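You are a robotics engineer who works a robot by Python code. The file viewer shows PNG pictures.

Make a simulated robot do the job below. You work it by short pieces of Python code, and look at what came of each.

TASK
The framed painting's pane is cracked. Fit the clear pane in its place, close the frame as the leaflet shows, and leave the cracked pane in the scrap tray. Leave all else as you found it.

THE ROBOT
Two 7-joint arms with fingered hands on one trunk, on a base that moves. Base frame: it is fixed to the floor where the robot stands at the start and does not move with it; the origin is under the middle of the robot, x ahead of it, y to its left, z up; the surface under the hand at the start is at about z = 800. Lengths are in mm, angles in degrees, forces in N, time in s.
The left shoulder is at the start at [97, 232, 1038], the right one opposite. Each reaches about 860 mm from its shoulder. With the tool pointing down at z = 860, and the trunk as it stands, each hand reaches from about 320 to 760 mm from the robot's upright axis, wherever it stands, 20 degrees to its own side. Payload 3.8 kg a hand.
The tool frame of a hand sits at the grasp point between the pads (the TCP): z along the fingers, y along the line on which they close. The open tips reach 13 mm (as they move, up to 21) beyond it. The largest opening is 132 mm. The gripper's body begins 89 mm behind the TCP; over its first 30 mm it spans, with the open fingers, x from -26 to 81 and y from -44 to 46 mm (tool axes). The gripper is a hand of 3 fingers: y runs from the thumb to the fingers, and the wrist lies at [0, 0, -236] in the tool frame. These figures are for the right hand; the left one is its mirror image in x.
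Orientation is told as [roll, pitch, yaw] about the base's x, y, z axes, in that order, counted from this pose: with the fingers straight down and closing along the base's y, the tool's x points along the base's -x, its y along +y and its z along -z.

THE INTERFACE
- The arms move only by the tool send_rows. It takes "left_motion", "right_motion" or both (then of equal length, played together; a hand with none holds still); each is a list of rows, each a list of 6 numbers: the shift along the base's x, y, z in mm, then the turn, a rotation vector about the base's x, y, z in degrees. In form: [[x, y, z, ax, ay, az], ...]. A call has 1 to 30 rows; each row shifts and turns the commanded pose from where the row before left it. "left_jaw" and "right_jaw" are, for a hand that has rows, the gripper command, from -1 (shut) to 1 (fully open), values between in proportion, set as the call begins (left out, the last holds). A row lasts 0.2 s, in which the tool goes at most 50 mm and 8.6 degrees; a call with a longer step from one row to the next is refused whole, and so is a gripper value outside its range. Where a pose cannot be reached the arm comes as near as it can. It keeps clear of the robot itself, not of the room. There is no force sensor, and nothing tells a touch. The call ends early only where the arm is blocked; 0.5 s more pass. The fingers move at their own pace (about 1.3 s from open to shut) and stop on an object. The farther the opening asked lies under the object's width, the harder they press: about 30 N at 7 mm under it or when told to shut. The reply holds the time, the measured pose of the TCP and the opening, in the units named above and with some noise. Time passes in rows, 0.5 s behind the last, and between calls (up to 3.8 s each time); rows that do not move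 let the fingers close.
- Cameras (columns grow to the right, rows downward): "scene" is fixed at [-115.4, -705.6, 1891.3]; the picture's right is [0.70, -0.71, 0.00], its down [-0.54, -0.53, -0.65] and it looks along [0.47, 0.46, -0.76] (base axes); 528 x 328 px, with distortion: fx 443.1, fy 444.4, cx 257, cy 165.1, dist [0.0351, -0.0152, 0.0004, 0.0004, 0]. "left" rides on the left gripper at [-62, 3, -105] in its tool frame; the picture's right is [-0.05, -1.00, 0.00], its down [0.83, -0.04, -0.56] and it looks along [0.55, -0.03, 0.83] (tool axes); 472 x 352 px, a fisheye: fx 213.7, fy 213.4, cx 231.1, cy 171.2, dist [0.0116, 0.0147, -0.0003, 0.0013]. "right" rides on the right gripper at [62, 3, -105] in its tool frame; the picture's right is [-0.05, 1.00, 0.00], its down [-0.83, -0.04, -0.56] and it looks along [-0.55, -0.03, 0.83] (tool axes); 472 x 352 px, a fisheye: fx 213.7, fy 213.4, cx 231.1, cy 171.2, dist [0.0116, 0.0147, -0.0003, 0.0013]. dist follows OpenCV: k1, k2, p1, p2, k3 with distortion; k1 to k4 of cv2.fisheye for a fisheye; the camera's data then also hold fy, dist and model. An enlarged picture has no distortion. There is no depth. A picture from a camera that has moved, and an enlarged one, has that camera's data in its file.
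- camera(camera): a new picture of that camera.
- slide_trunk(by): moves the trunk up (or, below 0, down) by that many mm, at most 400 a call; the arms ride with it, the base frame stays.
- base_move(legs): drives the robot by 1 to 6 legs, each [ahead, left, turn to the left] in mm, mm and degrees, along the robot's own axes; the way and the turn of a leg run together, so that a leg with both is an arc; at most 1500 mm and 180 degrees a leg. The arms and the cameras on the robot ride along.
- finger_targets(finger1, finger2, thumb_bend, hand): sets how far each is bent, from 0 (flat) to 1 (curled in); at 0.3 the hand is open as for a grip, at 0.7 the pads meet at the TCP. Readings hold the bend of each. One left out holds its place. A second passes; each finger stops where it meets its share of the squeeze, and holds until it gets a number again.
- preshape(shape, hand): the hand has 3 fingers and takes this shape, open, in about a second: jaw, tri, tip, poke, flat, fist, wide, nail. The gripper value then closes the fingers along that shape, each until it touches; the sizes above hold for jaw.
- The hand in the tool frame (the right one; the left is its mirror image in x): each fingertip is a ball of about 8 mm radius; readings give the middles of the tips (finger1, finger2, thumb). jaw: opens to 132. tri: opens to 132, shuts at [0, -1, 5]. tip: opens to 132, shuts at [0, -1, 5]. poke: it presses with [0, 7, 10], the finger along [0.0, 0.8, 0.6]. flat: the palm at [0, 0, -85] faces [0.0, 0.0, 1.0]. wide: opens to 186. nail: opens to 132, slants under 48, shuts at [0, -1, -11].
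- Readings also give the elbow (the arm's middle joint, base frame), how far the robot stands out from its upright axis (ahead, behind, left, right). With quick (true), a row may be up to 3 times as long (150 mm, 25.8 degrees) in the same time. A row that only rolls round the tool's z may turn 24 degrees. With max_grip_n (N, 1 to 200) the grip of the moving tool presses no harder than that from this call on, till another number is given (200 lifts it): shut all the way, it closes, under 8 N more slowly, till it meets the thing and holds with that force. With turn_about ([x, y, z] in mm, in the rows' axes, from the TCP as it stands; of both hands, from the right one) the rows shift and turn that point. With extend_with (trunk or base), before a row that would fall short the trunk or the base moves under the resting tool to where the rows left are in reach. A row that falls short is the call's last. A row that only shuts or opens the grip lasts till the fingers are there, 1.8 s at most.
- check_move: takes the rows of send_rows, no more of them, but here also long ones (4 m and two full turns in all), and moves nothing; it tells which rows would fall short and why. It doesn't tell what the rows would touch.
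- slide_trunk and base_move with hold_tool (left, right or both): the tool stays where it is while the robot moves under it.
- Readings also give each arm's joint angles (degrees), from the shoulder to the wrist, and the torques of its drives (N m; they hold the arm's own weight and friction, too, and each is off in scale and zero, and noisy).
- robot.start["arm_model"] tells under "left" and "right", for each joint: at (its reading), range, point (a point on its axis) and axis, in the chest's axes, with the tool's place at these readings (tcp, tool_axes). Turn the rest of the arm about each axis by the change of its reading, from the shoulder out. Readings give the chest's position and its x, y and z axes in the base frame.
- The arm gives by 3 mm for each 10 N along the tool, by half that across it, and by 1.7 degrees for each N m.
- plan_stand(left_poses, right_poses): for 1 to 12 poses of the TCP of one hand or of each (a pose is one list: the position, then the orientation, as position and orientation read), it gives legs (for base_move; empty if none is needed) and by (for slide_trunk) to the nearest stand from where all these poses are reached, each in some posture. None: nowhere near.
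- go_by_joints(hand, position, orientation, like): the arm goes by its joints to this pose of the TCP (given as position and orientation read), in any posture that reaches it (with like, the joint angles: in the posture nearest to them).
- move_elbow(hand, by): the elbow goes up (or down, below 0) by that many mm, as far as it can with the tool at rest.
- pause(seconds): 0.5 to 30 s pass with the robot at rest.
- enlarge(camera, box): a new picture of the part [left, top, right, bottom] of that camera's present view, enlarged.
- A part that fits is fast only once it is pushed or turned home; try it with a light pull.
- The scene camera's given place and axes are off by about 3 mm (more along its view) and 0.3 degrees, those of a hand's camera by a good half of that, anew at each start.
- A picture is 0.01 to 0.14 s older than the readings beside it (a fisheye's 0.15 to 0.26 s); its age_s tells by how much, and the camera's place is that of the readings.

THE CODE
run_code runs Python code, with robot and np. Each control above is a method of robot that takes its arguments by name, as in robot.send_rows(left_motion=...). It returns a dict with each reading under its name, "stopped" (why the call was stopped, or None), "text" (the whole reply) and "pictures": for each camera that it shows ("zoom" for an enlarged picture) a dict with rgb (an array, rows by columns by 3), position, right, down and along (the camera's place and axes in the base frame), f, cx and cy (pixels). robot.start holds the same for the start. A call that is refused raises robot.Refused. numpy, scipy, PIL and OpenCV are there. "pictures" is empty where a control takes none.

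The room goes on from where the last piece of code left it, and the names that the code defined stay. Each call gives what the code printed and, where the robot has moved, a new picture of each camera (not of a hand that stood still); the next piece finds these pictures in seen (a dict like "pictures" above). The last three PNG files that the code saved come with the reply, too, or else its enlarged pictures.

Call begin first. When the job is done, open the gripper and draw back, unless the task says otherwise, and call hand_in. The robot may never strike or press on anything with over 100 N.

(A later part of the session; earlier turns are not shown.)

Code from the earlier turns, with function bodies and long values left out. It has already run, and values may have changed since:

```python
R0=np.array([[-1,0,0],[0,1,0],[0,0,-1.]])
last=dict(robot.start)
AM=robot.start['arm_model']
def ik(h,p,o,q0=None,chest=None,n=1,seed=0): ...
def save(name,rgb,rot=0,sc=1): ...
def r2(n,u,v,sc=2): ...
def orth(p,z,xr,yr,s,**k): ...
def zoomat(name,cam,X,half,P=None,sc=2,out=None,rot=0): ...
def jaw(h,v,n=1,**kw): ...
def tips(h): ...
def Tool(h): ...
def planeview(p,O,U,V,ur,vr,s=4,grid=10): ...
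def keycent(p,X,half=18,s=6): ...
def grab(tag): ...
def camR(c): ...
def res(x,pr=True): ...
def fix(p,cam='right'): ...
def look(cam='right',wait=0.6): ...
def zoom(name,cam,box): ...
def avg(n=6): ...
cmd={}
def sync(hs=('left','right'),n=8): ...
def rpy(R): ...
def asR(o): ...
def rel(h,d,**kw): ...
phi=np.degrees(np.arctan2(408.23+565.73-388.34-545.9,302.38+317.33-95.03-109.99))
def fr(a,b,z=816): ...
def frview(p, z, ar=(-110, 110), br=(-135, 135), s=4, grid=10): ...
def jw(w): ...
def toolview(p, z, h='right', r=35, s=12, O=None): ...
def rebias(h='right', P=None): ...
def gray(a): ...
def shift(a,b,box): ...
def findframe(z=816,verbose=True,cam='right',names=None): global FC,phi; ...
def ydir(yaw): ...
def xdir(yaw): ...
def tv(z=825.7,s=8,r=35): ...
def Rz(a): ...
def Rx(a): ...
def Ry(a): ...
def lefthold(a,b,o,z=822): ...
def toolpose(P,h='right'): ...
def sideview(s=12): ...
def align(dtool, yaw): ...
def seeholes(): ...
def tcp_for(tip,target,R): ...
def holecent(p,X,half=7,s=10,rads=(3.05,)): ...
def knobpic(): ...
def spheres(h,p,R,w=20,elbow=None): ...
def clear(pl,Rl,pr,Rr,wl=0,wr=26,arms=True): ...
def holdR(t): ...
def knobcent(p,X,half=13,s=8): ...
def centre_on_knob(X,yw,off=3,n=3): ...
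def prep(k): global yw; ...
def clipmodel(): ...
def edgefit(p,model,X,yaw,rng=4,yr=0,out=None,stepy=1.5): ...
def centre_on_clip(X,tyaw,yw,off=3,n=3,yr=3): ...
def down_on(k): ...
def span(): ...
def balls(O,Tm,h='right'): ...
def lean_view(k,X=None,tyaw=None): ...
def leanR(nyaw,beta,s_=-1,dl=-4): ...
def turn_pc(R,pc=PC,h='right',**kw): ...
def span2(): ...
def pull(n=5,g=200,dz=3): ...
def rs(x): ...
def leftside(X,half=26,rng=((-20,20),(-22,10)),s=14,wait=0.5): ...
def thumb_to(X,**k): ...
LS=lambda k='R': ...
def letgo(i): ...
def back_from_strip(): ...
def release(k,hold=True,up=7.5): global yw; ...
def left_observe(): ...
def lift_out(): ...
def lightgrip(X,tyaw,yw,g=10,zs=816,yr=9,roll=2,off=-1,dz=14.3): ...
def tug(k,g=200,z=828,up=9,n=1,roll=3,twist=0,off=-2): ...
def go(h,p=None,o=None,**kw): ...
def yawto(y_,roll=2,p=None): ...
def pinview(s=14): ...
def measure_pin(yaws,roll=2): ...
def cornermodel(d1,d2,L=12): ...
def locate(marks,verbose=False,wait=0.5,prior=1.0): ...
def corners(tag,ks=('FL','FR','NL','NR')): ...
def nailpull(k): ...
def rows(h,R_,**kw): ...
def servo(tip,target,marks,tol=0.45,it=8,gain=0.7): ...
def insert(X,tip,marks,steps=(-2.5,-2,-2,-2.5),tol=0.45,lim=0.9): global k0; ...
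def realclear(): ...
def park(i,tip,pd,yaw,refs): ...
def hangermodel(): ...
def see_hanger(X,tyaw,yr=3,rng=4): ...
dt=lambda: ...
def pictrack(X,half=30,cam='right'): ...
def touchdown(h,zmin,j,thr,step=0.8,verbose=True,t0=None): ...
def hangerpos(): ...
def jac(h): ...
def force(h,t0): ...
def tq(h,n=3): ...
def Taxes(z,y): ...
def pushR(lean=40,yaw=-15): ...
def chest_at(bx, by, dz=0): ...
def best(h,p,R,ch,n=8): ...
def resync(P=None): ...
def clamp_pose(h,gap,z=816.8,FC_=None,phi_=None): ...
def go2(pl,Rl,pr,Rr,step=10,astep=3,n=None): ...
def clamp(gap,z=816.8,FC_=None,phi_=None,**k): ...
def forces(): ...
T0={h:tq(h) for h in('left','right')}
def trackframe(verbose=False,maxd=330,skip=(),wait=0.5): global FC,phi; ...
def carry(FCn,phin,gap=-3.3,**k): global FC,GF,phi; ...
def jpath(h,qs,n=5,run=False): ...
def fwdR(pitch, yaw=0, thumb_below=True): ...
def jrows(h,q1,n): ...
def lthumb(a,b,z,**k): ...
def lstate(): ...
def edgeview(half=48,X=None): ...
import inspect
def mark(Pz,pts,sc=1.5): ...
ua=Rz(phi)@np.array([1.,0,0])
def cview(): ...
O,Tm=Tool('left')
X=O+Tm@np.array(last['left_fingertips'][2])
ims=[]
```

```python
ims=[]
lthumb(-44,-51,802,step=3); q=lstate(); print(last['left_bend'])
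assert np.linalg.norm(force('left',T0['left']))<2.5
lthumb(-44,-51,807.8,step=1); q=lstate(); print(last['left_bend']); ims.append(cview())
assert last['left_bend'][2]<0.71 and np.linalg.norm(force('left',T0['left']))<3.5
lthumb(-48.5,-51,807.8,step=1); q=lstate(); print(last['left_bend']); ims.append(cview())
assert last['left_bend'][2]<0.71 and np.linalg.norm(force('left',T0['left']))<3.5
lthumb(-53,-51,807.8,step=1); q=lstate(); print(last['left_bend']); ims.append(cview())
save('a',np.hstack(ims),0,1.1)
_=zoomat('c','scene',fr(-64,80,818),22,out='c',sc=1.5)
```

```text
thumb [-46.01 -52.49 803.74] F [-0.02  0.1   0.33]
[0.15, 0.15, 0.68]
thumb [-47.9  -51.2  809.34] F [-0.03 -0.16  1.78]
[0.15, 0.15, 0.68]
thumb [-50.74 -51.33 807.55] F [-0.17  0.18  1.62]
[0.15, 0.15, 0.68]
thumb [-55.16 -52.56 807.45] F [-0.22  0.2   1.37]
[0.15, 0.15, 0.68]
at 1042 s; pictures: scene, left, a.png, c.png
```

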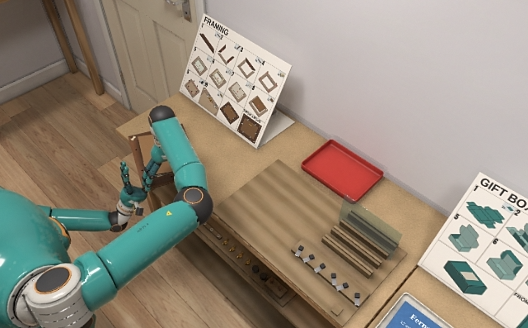

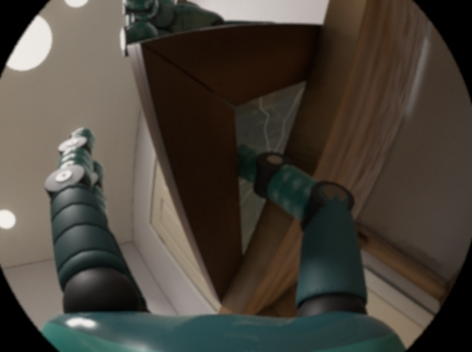

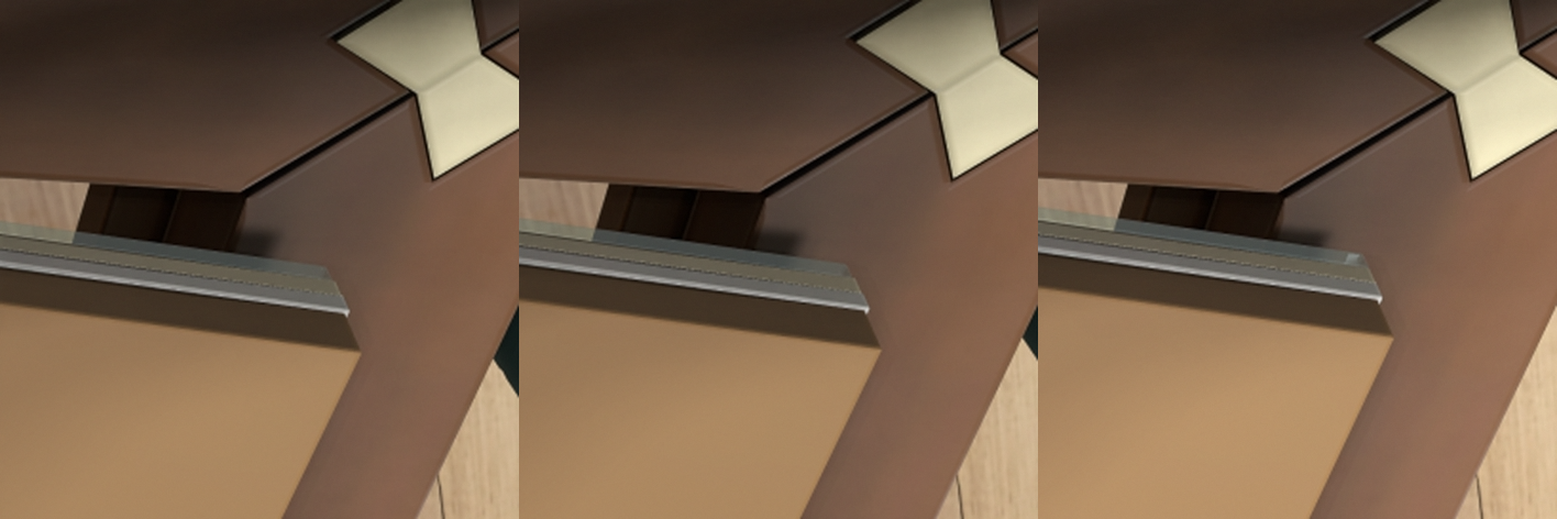

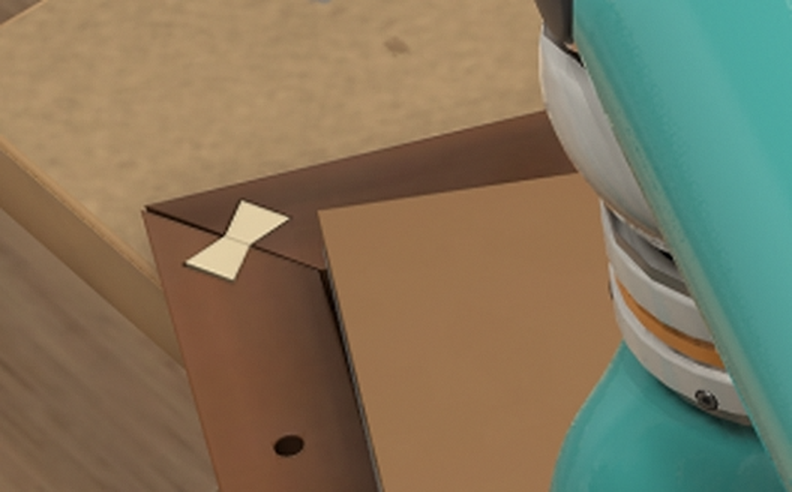

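```python
lthumb(-52,-51,802,step=1); q=lstate(); i1=cview()
lthumb(-46,-52,798,step=2); lthumb(-46,-52,778,step=4); q=lstate(); i2=cview()
rel('left',[-70,0,0],step=10); q=lstate(); print(last['left_bend'],last['left_joint angles'],force('right',T0['right']))
save('a',np.hstack([i1,i2,cview()]),0,1.1)
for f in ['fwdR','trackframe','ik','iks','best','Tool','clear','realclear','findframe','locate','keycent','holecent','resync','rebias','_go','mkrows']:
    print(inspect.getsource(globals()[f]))
```

```text
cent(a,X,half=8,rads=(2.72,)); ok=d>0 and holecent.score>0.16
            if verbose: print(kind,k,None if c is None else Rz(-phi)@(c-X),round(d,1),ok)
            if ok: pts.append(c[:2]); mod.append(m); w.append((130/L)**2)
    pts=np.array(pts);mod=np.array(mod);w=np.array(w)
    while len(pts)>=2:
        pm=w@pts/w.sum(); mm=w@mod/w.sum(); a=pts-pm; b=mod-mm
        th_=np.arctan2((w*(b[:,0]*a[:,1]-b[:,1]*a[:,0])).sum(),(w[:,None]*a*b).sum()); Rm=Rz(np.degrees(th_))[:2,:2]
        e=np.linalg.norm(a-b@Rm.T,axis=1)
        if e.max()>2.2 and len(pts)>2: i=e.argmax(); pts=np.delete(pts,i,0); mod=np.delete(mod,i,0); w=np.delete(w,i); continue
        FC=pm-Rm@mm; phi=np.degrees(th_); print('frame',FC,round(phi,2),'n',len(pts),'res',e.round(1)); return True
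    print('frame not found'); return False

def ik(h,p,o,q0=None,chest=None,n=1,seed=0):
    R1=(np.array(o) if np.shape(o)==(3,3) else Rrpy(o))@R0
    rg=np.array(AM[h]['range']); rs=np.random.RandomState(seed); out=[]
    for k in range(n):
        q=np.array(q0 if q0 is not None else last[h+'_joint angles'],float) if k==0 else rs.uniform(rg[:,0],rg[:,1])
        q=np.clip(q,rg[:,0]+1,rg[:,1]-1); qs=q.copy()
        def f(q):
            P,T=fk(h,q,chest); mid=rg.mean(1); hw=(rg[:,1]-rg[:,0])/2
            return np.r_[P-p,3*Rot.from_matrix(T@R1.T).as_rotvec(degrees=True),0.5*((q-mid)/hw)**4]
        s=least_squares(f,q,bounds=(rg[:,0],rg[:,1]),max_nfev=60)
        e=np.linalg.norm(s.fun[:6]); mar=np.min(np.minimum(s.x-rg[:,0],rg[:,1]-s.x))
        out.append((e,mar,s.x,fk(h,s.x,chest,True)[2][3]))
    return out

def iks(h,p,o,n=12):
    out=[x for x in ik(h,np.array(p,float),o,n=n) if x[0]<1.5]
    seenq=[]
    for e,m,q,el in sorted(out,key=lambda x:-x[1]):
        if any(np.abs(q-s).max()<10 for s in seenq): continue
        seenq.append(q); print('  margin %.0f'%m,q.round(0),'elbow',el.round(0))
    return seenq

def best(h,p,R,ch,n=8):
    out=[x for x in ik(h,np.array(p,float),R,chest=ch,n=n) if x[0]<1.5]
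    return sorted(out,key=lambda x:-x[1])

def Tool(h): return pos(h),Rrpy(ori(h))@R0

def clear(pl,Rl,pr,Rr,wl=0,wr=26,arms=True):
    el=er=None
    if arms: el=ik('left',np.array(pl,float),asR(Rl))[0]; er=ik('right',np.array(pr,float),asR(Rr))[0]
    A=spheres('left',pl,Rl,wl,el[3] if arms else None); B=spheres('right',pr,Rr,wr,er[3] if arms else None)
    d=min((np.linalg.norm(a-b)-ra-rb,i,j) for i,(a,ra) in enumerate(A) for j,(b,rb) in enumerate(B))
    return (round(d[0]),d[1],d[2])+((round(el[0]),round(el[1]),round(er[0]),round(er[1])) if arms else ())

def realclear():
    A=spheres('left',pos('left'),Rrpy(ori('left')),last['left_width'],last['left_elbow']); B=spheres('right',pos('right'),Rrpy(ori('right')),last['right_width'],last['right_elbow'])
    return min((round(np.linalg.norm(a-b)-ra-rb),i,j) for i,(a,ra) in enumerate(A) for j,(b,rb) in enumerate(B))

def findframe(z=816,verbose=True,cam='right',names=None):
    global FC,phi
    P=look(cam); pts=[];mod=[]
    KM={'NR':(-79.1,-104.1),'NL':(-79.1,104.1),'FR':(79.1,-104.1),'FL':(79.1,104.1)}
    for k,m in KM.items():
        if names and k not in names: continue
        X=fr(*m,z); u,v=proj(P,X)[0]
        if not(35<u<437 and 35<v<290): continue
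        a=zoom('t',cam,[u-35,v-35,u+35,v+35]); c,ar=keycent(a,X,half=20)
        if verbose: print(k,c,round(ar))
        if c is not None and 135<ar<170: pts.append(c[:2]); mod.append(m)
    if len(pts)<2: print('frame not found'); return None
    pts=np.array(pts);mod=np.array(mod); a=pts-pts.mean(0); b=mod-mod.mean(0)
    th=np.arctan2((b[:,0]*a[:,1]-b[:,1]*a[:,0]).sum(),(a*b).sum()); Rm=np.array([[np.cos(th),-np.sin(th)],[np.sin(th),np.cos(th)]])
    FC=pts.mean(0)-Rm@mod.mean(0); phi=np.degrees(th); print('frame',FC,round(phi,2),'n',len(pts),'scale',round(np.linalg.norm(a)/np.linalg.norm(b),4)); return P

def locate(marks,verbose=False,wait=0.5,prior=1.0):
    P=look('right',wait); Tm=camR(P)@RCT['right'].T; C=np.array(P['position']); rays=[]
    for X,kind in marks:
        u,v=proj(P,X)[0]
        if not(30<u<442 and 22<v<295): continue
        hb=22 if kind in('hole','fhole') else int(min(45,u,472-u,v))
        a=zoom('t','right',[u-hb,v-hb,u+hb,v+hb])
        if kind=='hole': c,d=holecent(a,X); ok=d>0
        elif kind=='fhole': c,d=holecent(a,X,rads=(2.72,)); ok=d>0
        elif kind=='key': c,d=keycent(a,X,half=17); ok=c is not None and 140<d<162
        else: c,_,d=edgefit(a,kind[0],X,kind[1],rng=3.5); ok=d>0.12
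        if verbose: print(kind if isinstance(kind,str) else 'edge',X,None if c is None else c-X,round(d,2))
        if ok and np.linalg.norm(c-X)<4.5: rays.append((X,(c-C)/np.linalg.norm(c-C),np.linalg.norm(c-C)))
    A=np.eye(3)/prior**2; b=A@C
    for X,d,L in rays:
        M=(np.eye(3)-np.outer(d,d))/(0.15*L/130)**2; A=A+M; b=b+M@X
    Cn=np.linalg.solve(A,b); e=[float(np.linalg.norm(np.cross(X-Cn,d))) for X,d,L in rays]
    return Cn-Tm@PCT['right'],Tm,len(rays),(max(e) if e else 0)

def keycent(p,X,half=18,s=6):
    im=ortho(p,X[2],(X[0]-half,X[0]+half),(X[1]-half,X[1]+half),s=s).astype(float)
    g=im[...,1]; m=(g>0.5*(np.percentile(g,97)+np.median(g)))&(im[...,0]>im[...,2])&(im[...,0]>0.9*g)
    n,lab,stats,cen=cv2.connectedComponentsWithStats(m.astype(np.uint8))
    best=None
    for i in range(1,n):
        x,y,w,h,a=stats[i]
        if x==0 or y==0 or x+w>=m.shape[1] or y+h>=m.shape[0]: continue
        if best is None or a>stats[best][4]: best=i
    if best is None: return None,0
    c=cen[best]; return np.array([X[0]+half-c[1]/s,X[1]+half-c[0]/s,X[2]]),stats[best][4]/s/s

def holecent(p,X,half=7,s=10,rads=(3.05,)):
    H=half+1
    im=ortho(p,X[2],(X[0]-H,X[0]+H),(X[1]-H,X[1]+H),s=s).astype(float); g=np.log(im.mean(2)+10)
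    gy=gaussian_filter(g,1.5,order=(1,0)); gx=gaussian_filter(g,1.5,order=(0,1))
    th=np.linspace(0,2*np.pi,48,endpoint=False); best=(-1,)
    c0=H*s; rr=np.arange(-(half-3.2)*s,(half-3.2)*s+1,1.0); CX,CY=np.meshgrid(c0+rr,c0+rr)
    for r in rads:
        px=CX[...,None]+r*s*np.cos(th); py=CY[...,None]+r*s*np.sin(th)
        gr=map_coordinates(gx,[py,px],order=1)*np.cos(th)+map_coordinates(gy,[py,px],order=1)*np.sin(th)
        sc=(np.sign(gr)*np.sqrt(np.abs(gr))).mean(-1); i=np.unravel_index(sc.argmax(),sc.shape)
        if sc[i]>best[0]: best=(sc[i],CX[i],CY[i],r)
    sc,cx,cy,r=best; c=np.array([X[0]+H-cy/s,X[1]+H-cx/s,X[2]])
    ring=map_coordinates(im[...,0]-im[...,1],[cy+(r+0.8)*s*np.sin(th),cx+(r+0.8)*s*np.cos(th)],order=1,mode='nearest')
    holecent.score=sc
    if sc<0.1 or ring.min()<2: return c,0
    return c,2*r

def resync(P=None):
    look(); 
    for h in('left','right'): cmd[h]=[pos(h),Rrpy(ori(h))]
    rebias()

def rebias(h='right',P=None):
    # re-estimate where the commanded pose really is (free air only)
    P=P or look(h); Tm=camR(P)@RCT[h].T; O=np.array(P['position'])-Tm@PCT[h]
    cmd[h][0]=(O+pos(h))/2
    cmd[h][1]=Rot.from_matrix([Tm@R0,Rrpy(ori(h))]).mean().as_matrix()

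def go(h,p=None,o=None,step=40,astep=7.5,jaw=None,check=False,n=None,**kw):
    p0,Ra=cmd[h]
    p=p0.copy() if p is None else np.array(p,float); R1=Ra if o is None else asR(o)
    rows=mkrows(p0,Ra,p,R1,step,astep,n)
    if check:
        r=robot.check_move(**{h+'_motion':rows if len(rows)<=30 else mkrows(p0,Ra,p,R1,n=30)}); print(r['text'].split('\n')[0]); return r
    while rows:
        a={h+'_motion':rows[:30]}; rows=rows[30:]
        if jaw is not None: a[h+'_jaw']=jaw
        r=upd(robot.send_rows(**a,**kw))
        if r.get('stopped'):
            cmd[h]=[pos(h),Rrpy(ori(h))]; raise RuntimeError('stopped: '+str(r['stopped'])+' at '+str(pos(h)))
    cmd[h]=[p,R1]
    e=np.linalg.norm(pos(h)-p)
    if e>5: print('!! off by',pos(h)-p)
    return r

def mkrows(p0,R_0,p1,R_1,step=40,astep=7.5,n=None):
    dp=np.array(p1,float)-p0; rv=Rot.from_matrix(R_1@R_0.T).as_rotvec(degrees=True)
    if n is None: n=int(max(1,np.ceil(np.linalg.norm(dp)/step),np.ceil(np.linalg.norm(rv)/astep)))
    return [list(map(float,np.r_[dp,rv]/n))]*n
at 1049 s; pictures: scene, left, a.png
```

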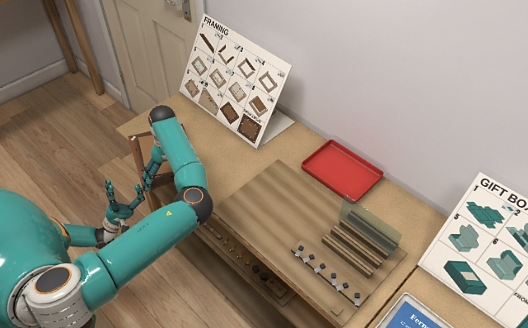

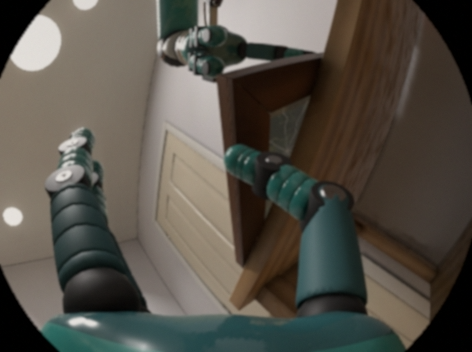

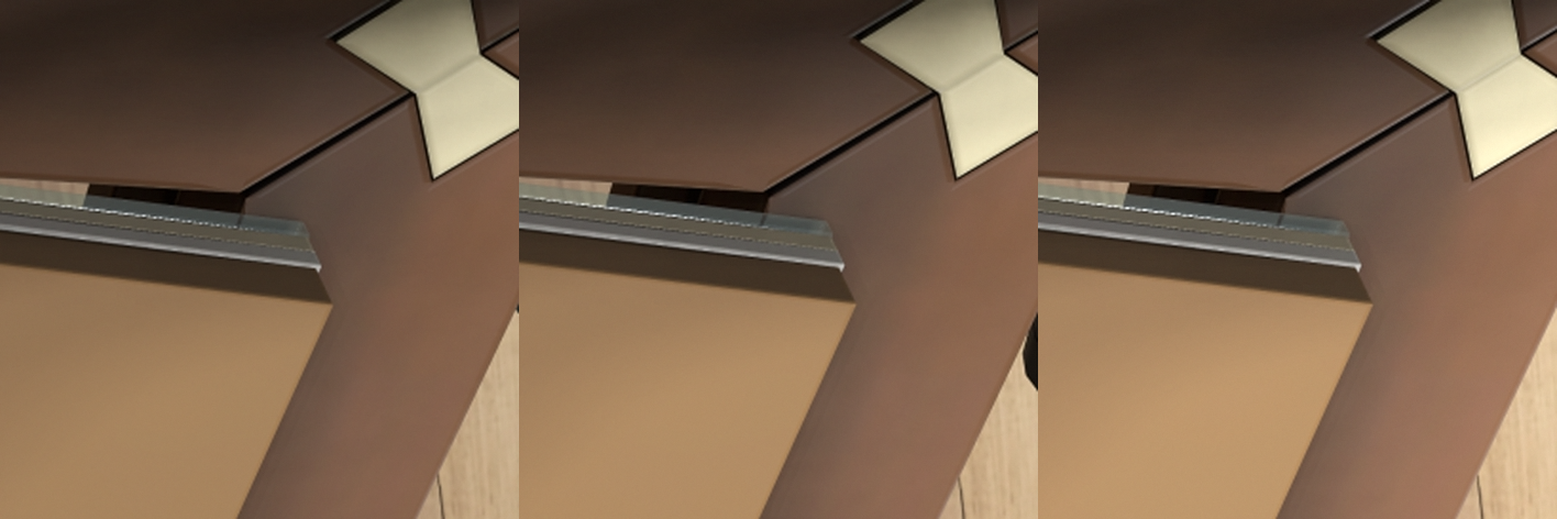

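```python
print(last['left_position'],last['left_joint angles'],last['left_bend'],force('right',T0['right']))
print(np.array(AM['left']['range']).T, np.array(AM['right']['range']).T)
def HR(pitch=0,yaw=0):
    l=np.radians(pitch); return Rz(yaw)@Taxes([np.cos(l),0,-np.sin(l)],[np.sin(l),0,np.cos(l)])
print(rpy(HR(10,-27)), (HR(10,-27)@R0).round(2))
for p,R in [((255,195,775),HR(5,-27)),((255,195,775),HR(-20,-27)),((320,140,775),HR(5,0)),((320,140,775),HR(-20,0)),((318,205,830),HR(8,0)),((318,205,830),HR(8,-20))]:
    e,m,q,el=ik('left',np.array(p,float),R)[0]; print(p,round(e,1),round(m),q.round(0),el.round(0))
trackframe(verbose=True) if 'verbose' in trackframe.__code__.co_varnames else trackframe()
```

```text
[237.4, 177.1, 783.3] [24.3, 19.1, -34.4, 79.0, 27.9, 76.1, -21.5] [0.15, 0.15, 0.68] [-1.39  0.35 -4.65]
[[ -66.  -23. -147.    2. -164. -115. -172.]
 [ 170.  147.  147.  144.  164.  115.  172.]] [[ -66.  -23. -147.    2. -164. -115. -172.]
 [ 170.  147.  147.  144.  164.  115.  172.]]
[  80.    0. -117.] [[ 0.45  0.15  0.88]
 [ 0.89 -0.08 -0.45]
 [ 0.    0.98 -0.17]]
(255, 195, 775) 0.0 16 [  3.  19.  -9. 128.  40. -17. -26.] [-238.  395.  771.]
(255, 195, 775) 0.0 37 [ 13.  36. -30. 107.  40.  35. -20.] [-170.  465.  790.]
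(320, 140, 775) 0.0 28 [  20.    8.  -30.  116.  119.   42. -122.] [-152.  314.  739.]
(320, 140, 775) 0.0 33 [ 23.  10. -32.  95.  62.  45. -63.] [-134.  324.  740.]
(318, 205, 830) 0.0 13 [ 18.  10. -19. 131. -35. -46.  34.] [-159.  330.  741.]
(318, 205, 830) 0.0 12 [ 17.  22.  -9. 132.   8. -35.  10.] [-157.  401.  757.]
key NR [-2.92 -1.74  0.  ] 109.2 False
key NL None 0 False
key FR [ 0.43 -1.    0.  ] 85.7 False
key FL [-9.13  5.65  0.  ] 0.1 False
hole NR [-3.69 -3.33  0.  ] 5.4 True
hole NL [-3.05  2.04  0.  ] 0 False
hole FR [-1.76  2.36  0.  ] 0 False
hole FL [ 0.65 -4.6   0.  ] 0 False
hole R [-1.51 -1.66  0.  ] 5.4 False
hole L [-0.78 -3.76  0.  ] 0 False
frame not found
at 1050 s; pictures: scene, 2176_zoom.png, 2177_zoom.png, 2178_zoom.png
```

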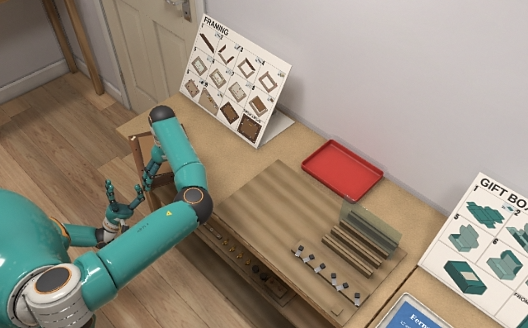

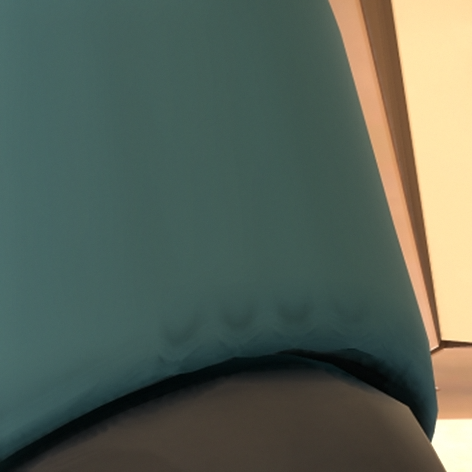

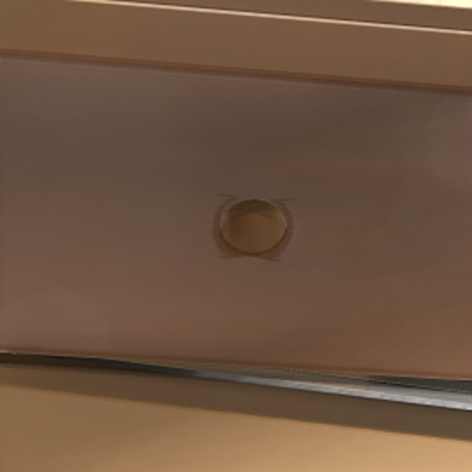

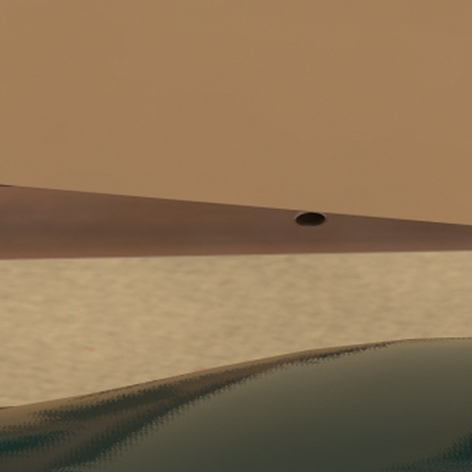

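```python
FC=fr(-2.3,-2.0)[:2]
fm=np.array([0,74.,5])
def lpush(a,b,z=809,el=15): 
    R=fwdR(el,phi); return tcp_for(fm,fr(a,b,z),R),R
p,R=lpush(-135,-55); print(p, ik('left',p,R)[0][:3])
rel('left',[-25,0,-20]); jaw('left',1,n=3)
go('left',p+[-15,0,0],R,step=15,astep=4)
p,R=lpush(-118,-55); go('left',p,R,step=6)
T0['left']=tq('left',3); print(last['left_joint angles'],last['left_fingertips'],realclear())
# plan
Cp=np.array([395.4,307.3]); FCt=np.array([428.,205])
d=FCt-FC; Cp=(FCt+FC)/2+np.array([-d[1],d[0]])/2/np.tan(np.radians(-phi/2)); print('pole',Cp)
def rotpose(pR,ang):
    p,R=pR; c=np.r_[Cp,0]; return c+Rz(ang)@(p-c),Rz(ang)@R
for ang in (0,9,18,27):
    for h,pr in (('left',lpush(-105,-55)),('right',cmd['right'])):
        p,R=rotpose(pr,ang); e,m,q,el=ik(h,p,R)[0]; print(ang,h,p.round(0),round(e,1),round(m),q.round(0))
Pr=look(); save('a',Pr['rgb'],0,2)
```

```text
[242.73 206.07 736.23] (np.float64(9.831521053926297e-05), np.float64(39.55175098984196), array([ 11.85,  37.95, -32.22, 104.45,  42.83,  36.23, -21.1 ]))
[13.4, 35.8, -31.1, 103.9, 41.6, 33.6, -20.5] [[-11.6, 74.0, 4.5], [11.7, 73.6, 6.4], [-0.9, -75.1, 5.2]] (53, 10, 10)
pole [392.31 313.14]
0 left [269. 193. 736.] 0.0 42 [ 16.  35. -32. 102.  43.  33. -21.]
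0 right [316.  97. 831.] 0.0 31 [118.  30. -83.  76. 100. -84. -95.]
9 left [290. 175. 736.] 0.0 43 [ 18.  27. -32. 101.  55.  34. -40.]
9 right [351.  87. 831.] 0.0 30 [ 119.   28.  -84.   66.  102.  -85. -111.]
18 left [313. 160. 736.] 0.0 43 [ 21.  20. -33.  97.  64.  39. -55.]
18 right [387.  84. 831.] 0.0 28 [ 120.   23.  -86.   51.  104.  -87. -130.]
27 left [338. 150. 736.] 0.0 33 [ 25.  10. -31.  91.  65.  43. -63.]
27 right [423.  86. 831.] 0.0 19 [ 120.   11.  -82.   24.   99.  -92. -153.]
at 1057 s; pictures: scene, left, a.png
```

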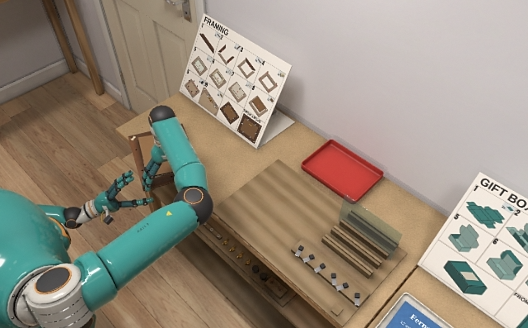

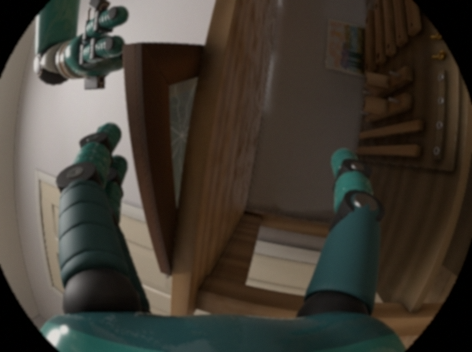

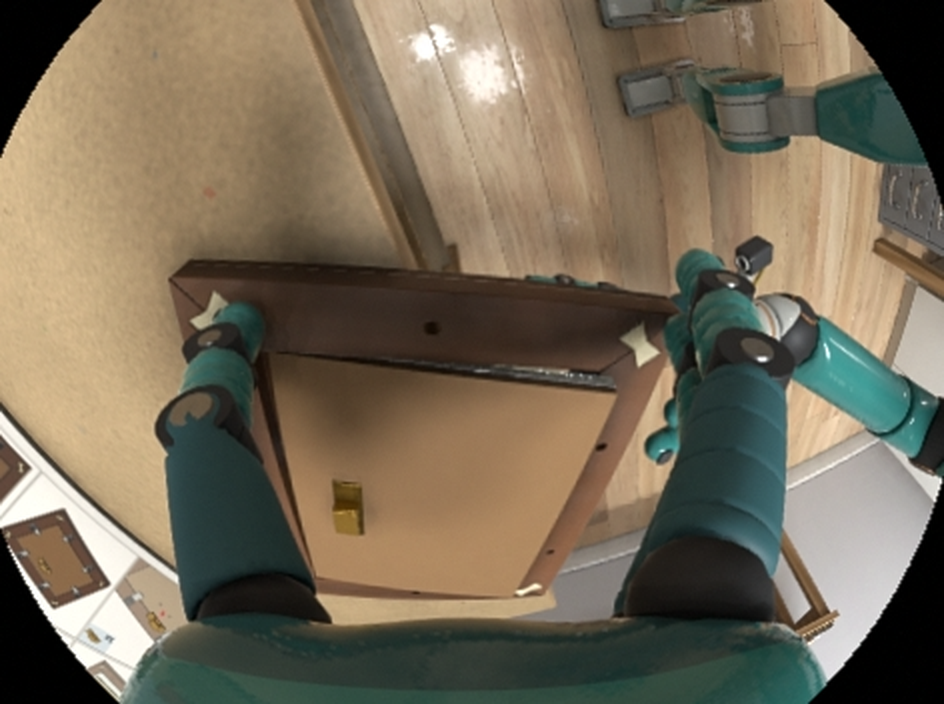

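```python
p,R=lpush(-128,-55); go('left',p,R,step=6)
jaw('left',jw(70),n=3); tq('left',1); tp=np.array(last['left_fingertips']); print(tp)
fm=np.array([0,tp[:2,1].mean(),tp[:2,2].mean()])
p,R=lpush(-125,-55); go('left',p,R,step=8)
p,R=lpush(-112,-55); go('left',p,R,step=4)
T0['left']=tq('left',3)
rel('right',[0,0,0.5],n=2)
def fmarks(verbose=True):
    P=look(); out={}
    for k,m in (('NR',(-80.3,-48.3)),('R',(0,-105.2)),('NL',(-80.3,48.3))):
        X=fr(*m); a=zoomat('t','right',X,22,P=P); c,d=holecent(a,X,half=9,rads=(2.72,)); out[k]=c
        print(k,(Rz(-phi)@(c-X))[:2].round(1),round(holecent.score,2),end='; ')
    print(); return P
ims=[]
for a in (-109,-106,-104):
    p,R=lpush(a,-55); go('left',p,R,step=1.5); tq('left',1); print(a,Rz(-phi)@force('left',T0['left']),force('right',T0['right'])); P=fmarks()
    ims.append(zoomat('t','right',fr(-96,-45,812),25,P=P)['rgb'])
save('a',np.hstack(ims))
```

```text
[[-13.1  43.1   5.7]
 [ 12.2  42.7   5.5]
 [  0.  -44.    4.4]]
-109 [-0.56 -0.2   0.05] [-1.63 -0.28 -4.3 ]
NR [-1.6 -1.5] 0.48; R [1.2 0.4] 0.14; NL [-5.9 -1.3] 0.19; 
-106 [ 0.39 -0.22  0.36] [-1.36 -0.36 -3.96]
NR [-1.2 -1.4] 0.48; R [1.6 0.5] 0.14; NL [-5.8 -1.4] 0.4; 
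-104 [ 0.47 -0.19  0.15] [-1.59 -0.4  -4.26]
NR [-1.4 -1.4] 0.48; R [0.8 0.3] 0.13; NL [-5.9 -1.2] 0.33;
at 1071 s; pictures: scene, left, a.png
```

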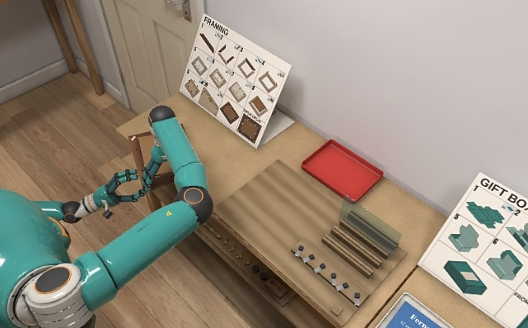

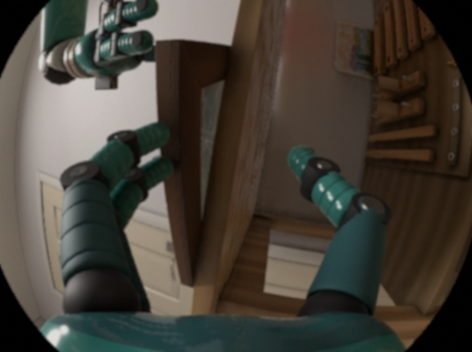

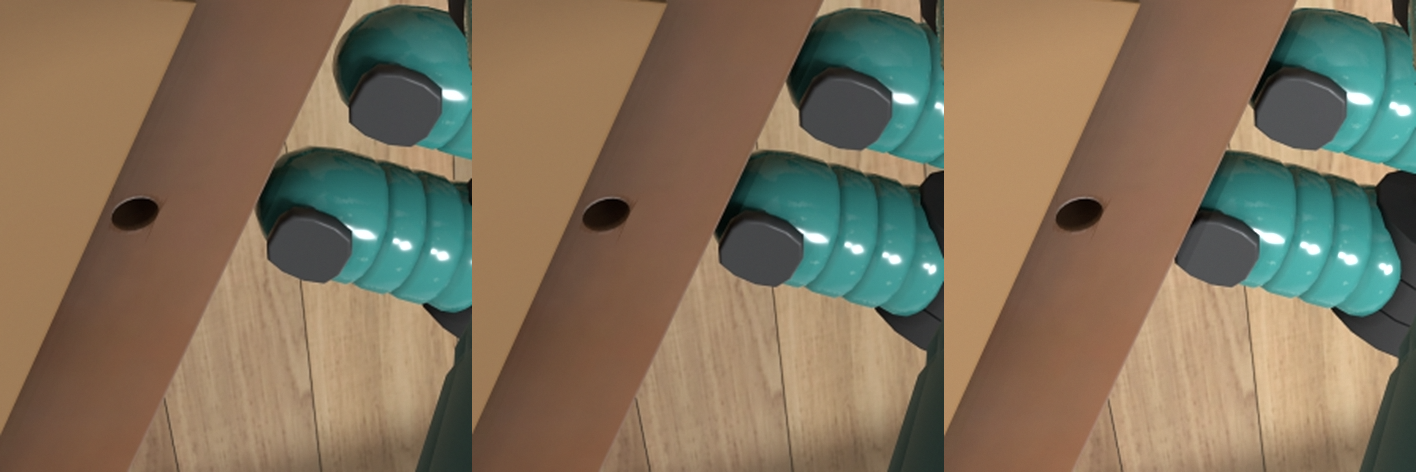

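```python
P=look(); res={}
for k,m,kind in (('NR',(-80.3,-48.3),'h'),('R',(0,-105.2),'h'),('NL',(-86,47),'h'),('L',(-11,105.2),'h'),('kNR',(-79.1,-104.1),'k'),('kNL',(-90,102),'k')):
    X=fr(*m); a=zoomat('t','right',X,24,P=P)
    c,d=holecent(a,X,half=9,rads=(2.72,)) if kind=='h' else keycent(a,X,half=20)
    res[k]=c; print(k,None if c is None else (c.round(1),(Rz(-phi)@(c-fr(0,0))).round(1)),round(d,1),round(holecent.score,2))
X=fr(-84,104); a=zoomat('t','scene',X,20); c,d=keycent(a,X,half=24); print('scene kNL',c,d,(Rz(-phi)@(c-fr(0,0))).round(1))
X=fr(-84,48); a=zoomat('t','scene',X,20); c,d=holecent(a,X,half=11,rads=(2.72,)); print('scene NL',c,d,(Rz(-phi)@(c-fr(0,0))).round(1))
```

```text
NR (array([279.9, 193.2, 816. ]), array([-81.7, -49.7,   0. ])) 5.4 0.48
R (array([329.1, 106.4, 816. ]), array([   1.4, -104.8,    0. ])) 5.4 0.47
NL (array([319.4, 281.5, 816. ]), array([-86.4,  46.9,   0. ])) 5.4 0.41
L (array([415.9, 299.2, 816. ]), array([ -8.3, 106.3,   0. ])) 5.4 0.38
kNR (array([257.3, 143.7, 816. ]), array([ -79.5, -104. ,    0. ])) 113.4 0.38
kNL (array([343.7, 332.1, 816. ]), array([-87.6, 103.1,   0. ])) 145.0 0.38
scene kNL [338.68 327.54 816.  ] 143.66666666666666 [-90.   96.7   0. ]
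scene NL [314.72 277.25 816.  ] 5.44 [-88.7  41.    0. ]
at 1072 s; pictures: scene, 2231_zoom.png, 2233_zoom.png, 2235_zoom.png
```

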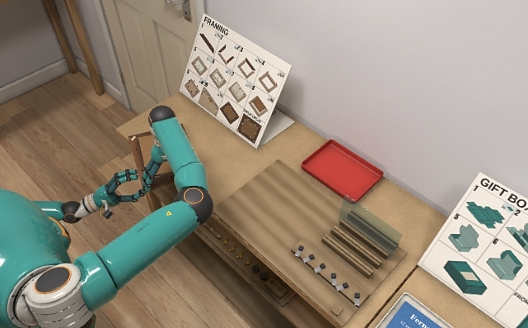

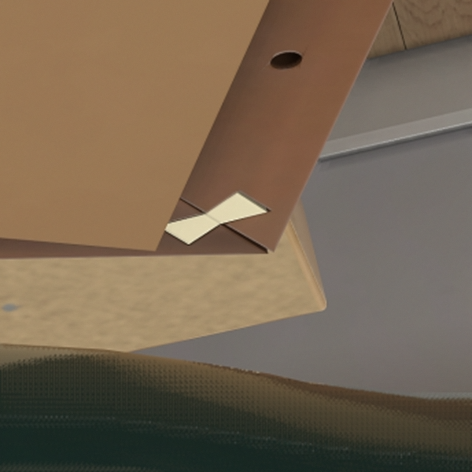

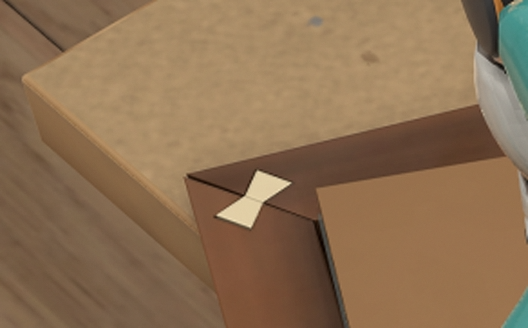

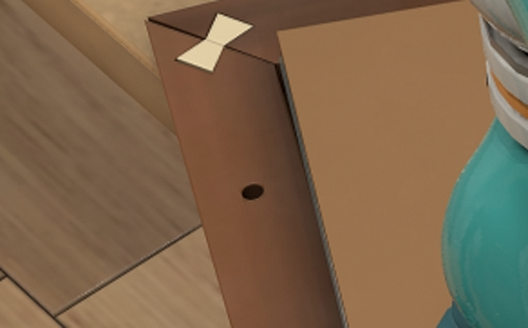

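```python
FC=fr(-3.5,0.8)[:2]; phi+=2.63; print(FC,phi,fr(-94,119),fr(-94,-119))
FCt=np.array([428.5,212]); d=FCt-FC; Cp=(FCt+FC)/2+np.array([-d[1],d[0]])/2/np.tan(np.radians(-phi/2)); print('pole',Cp)
O,Tm=Tool('left'); q=Rz(-phi)@(O+Tm@fm-fr(0,0,0)); print('fingers at',q)
p,R=lpush(-102.5,q[1]); print(p-cmd['left'][0]); go('left',p,R,step=1,astep=0.7)
tq('left',1); print(Rz(-phi)@force('left',T0['left']))
def turn(ang,right=True):
    global FC,phi
    for s in np.array_split(np.arange(int(round(abs(ang)/0.5))),max(1,int(np.ceil(abs(ang)/3)))):
        da=np.sign(ang)*0.5*len(s)
        pl,Rl=rotpose(cmd['left'],da); pr,Rr=rotpose(cmd['right'],da) if right else cmd['right']
        go2(pl,Rl,pr.copy(),Rr,n=len(s))
        FC=Cp+Rz(da)[:2,:2]@(FC-Cp); phi+=da
    tq('left',1); print('phi',round(phi,1),'FL',Rz(-phi)@force('left',T0['left']),'FR',Rz(-phi)@force('right',T0['right'])); return fmarks()
fmarks()
P=turn(3); P=turn(3)
save('a',P['rgb'],0,2); save('b',cview(),0,1.2)
```

```text
[372.48 202.85] -24.256967534940816 [335.66 349.96 816.  ] [237.89 132.97 816.  ]
pole [379.19 337.77]
fingers at [-102.41  -53.07  811.09]
[-0.27 -1.72  0.  ]
[-0.2  -0.56  0.39]
NR [0.  1.4] 0.48; R [ 0.2 -0.6] 0.48; NL [-0.3  1.5] 0.41; 
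phi -21.3 FL [-1.28 -0.81 -0.26] FR [ 1.04  1.14 -4.66]
NR [-2.3  0.7] 0.49; R [-2.2 -2.4] 0.17; NL [-1.5  1.8] 0.42; 
phi -18.3 FL [-0.59 -1.42  0.1 ] FR [-0.16  0.57 -3.09]
NR [-1.8 -2.3] 0.49; R [-1.8 -4.2] 0.12; NL [-1.8 -2.1] 0.42;
at 1080 s; pictures: scene, right, left, a.png, b.png
```

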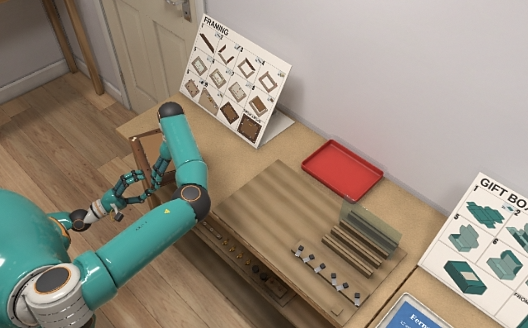

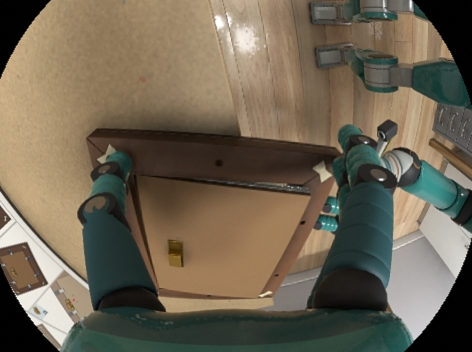

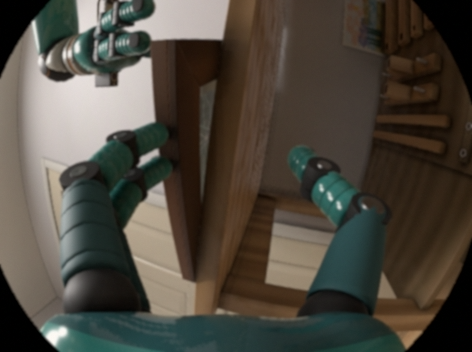

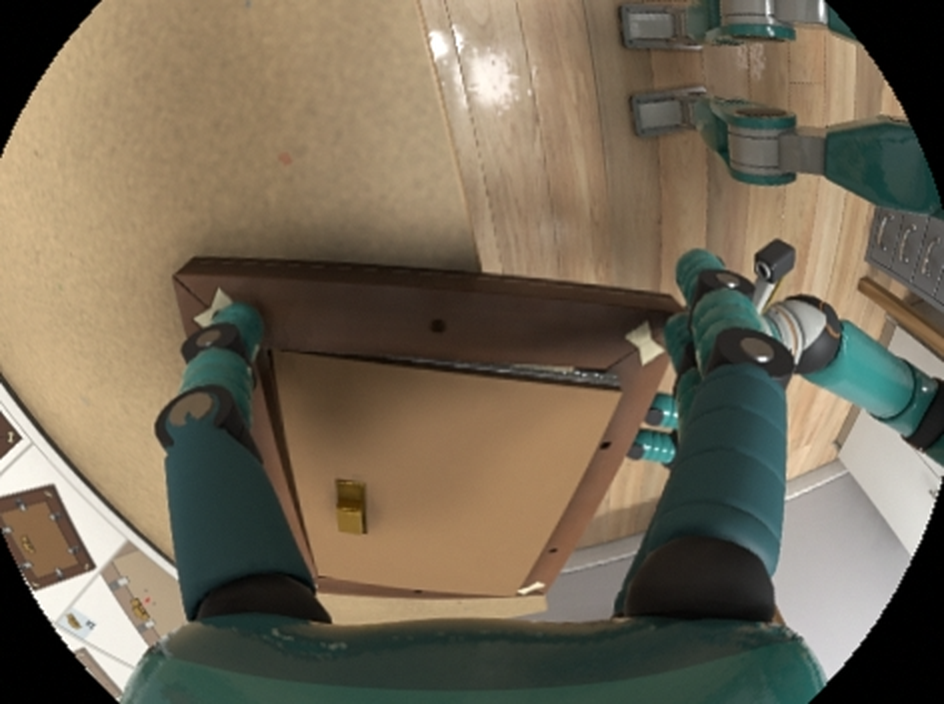

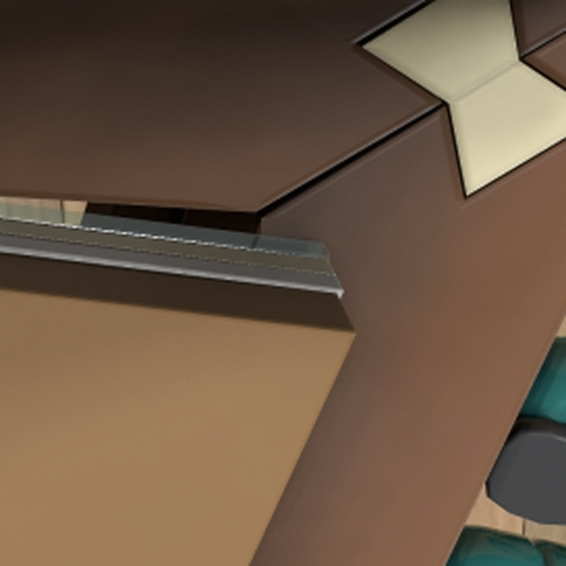

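```python
def thumbR():
    O,Tm=Tool('right'); return Rz(-phi)@(O+Tm@np.array(last['right_fingertips'][2])-fr(0,0,0))
P=turn(3); print(thumbR()); P=turn(3); print(thumbR(), last['right_joint angles'])
save('a',P['rgb'],0,2); save('b',cview(),0,1.2)
```

```text
phi -15.3 FL [ 1.46 -1.17 -0.33] FR [ 0.08  0.72 -3.98]
NR [-2.3 -1.8] 0.49; R [-3.4 -5.2] 0.12; NL [-0.2 -1.8] 0.4; 
[  66.83 -108.27  823.15]
phi -12.3 FL [-0.55 -2.88  0.7 ] FR [-0.01  1.6  -4.56]
NR [-4.6 -1. ] 0.5; R [-4.6 -6. ] 0.04; NL [-1.4 -0.3] 0.4; 
[  65.51 -107.05  824.23] [111.7, 23.8, -68.4, 59.6, 87.3, -94.8, -117.2]
at 1085 s; pictures: scene, right, left, a.png, b.png
```

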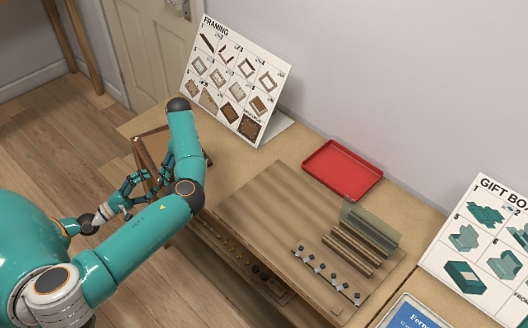

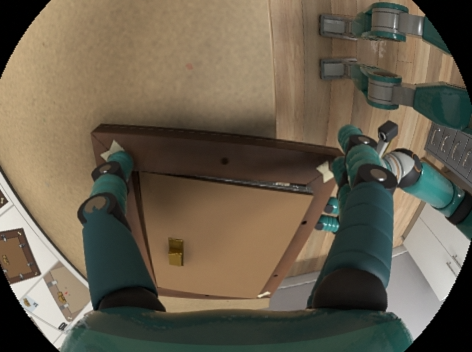

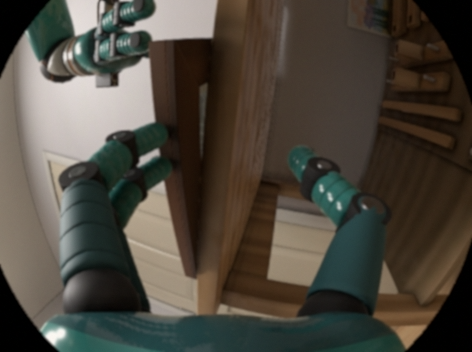

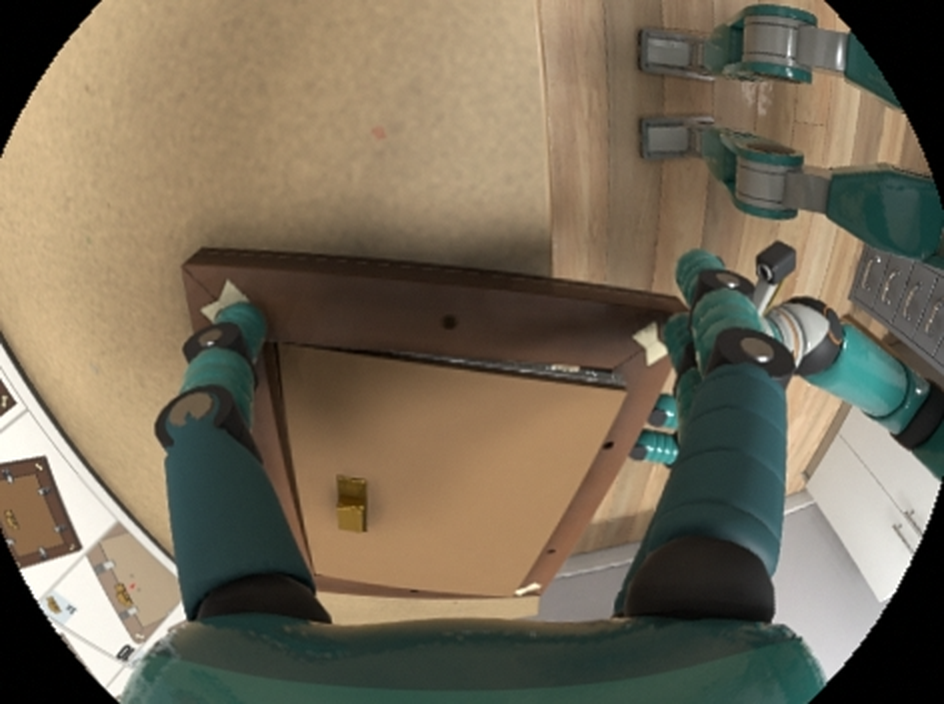

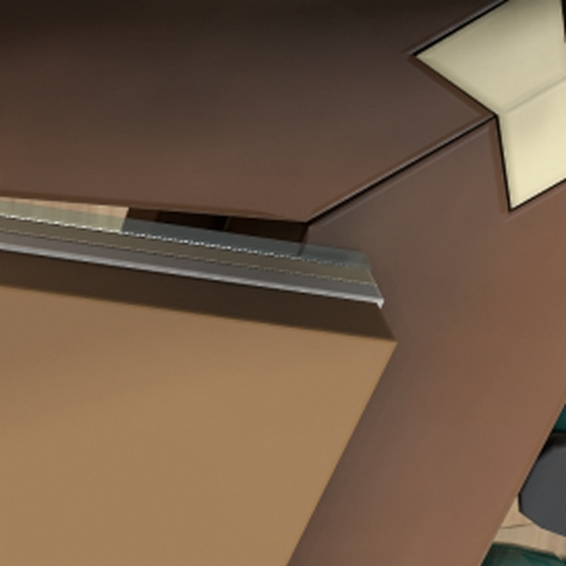

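```python
ub=Rz(phi)@np.array([0,1.,0])
rel('right',-2*ub,n=2); P=turn(3); ub=Rz(phi)@np.array([0,1.,0]); rel('right',-1.5*ub,n=2); P=turn(3); print(thumbR(), last['right_joint angles'])
rel('right',[0,0,4],n=4); P=fmarks(); i1=cview()
rel('right',[0,0,30],step=10); 
go('right',[385,150,885],Rz(90),step=15,astep=3); print(last['right_joint angles'],realclear())
trackframe()
P=look(); save('a',P['rgb'],0,2); save('b',frview(P,816,s=3))
```

```text
phi -9.3 FL [ 0.99 -3.41  0.45] FR [-0.48  0.47 -3.97]
NR [-2.1 -2.2] 0.49; R [2.6 6. ] 0.05; NL [ 2.7 -3.1] 0.39; 
phi -6.3 FL [-0.06 -3.54  1.1 ] FR [ 0.55  1.35 -4.09]
NR [-2.8  1.3] 0.45; R [-5.2 -5.8] 0.16; NL [3.4 2. ] 0.41; 
[  65.03 -111.24  822.3 ] [113.3, 20.4, -68.4, 49.1, 86.5, -94.8, -129.8]
NR [-1.5 -1.9] 0.45; R [5.  6.4] 0.09; NL [ 4.9 -2.6] 0.39; 
[120.2, 12.3, -67.7, 42.2, 85.8, -95.3, -124.4] (51, 11, 10)
frame [414.86 201.89] -9.6 n 4 res [0.5 1.  0.1 0.3]
at 1098 s; pictures: scene, right, left, a.png, b.png
```

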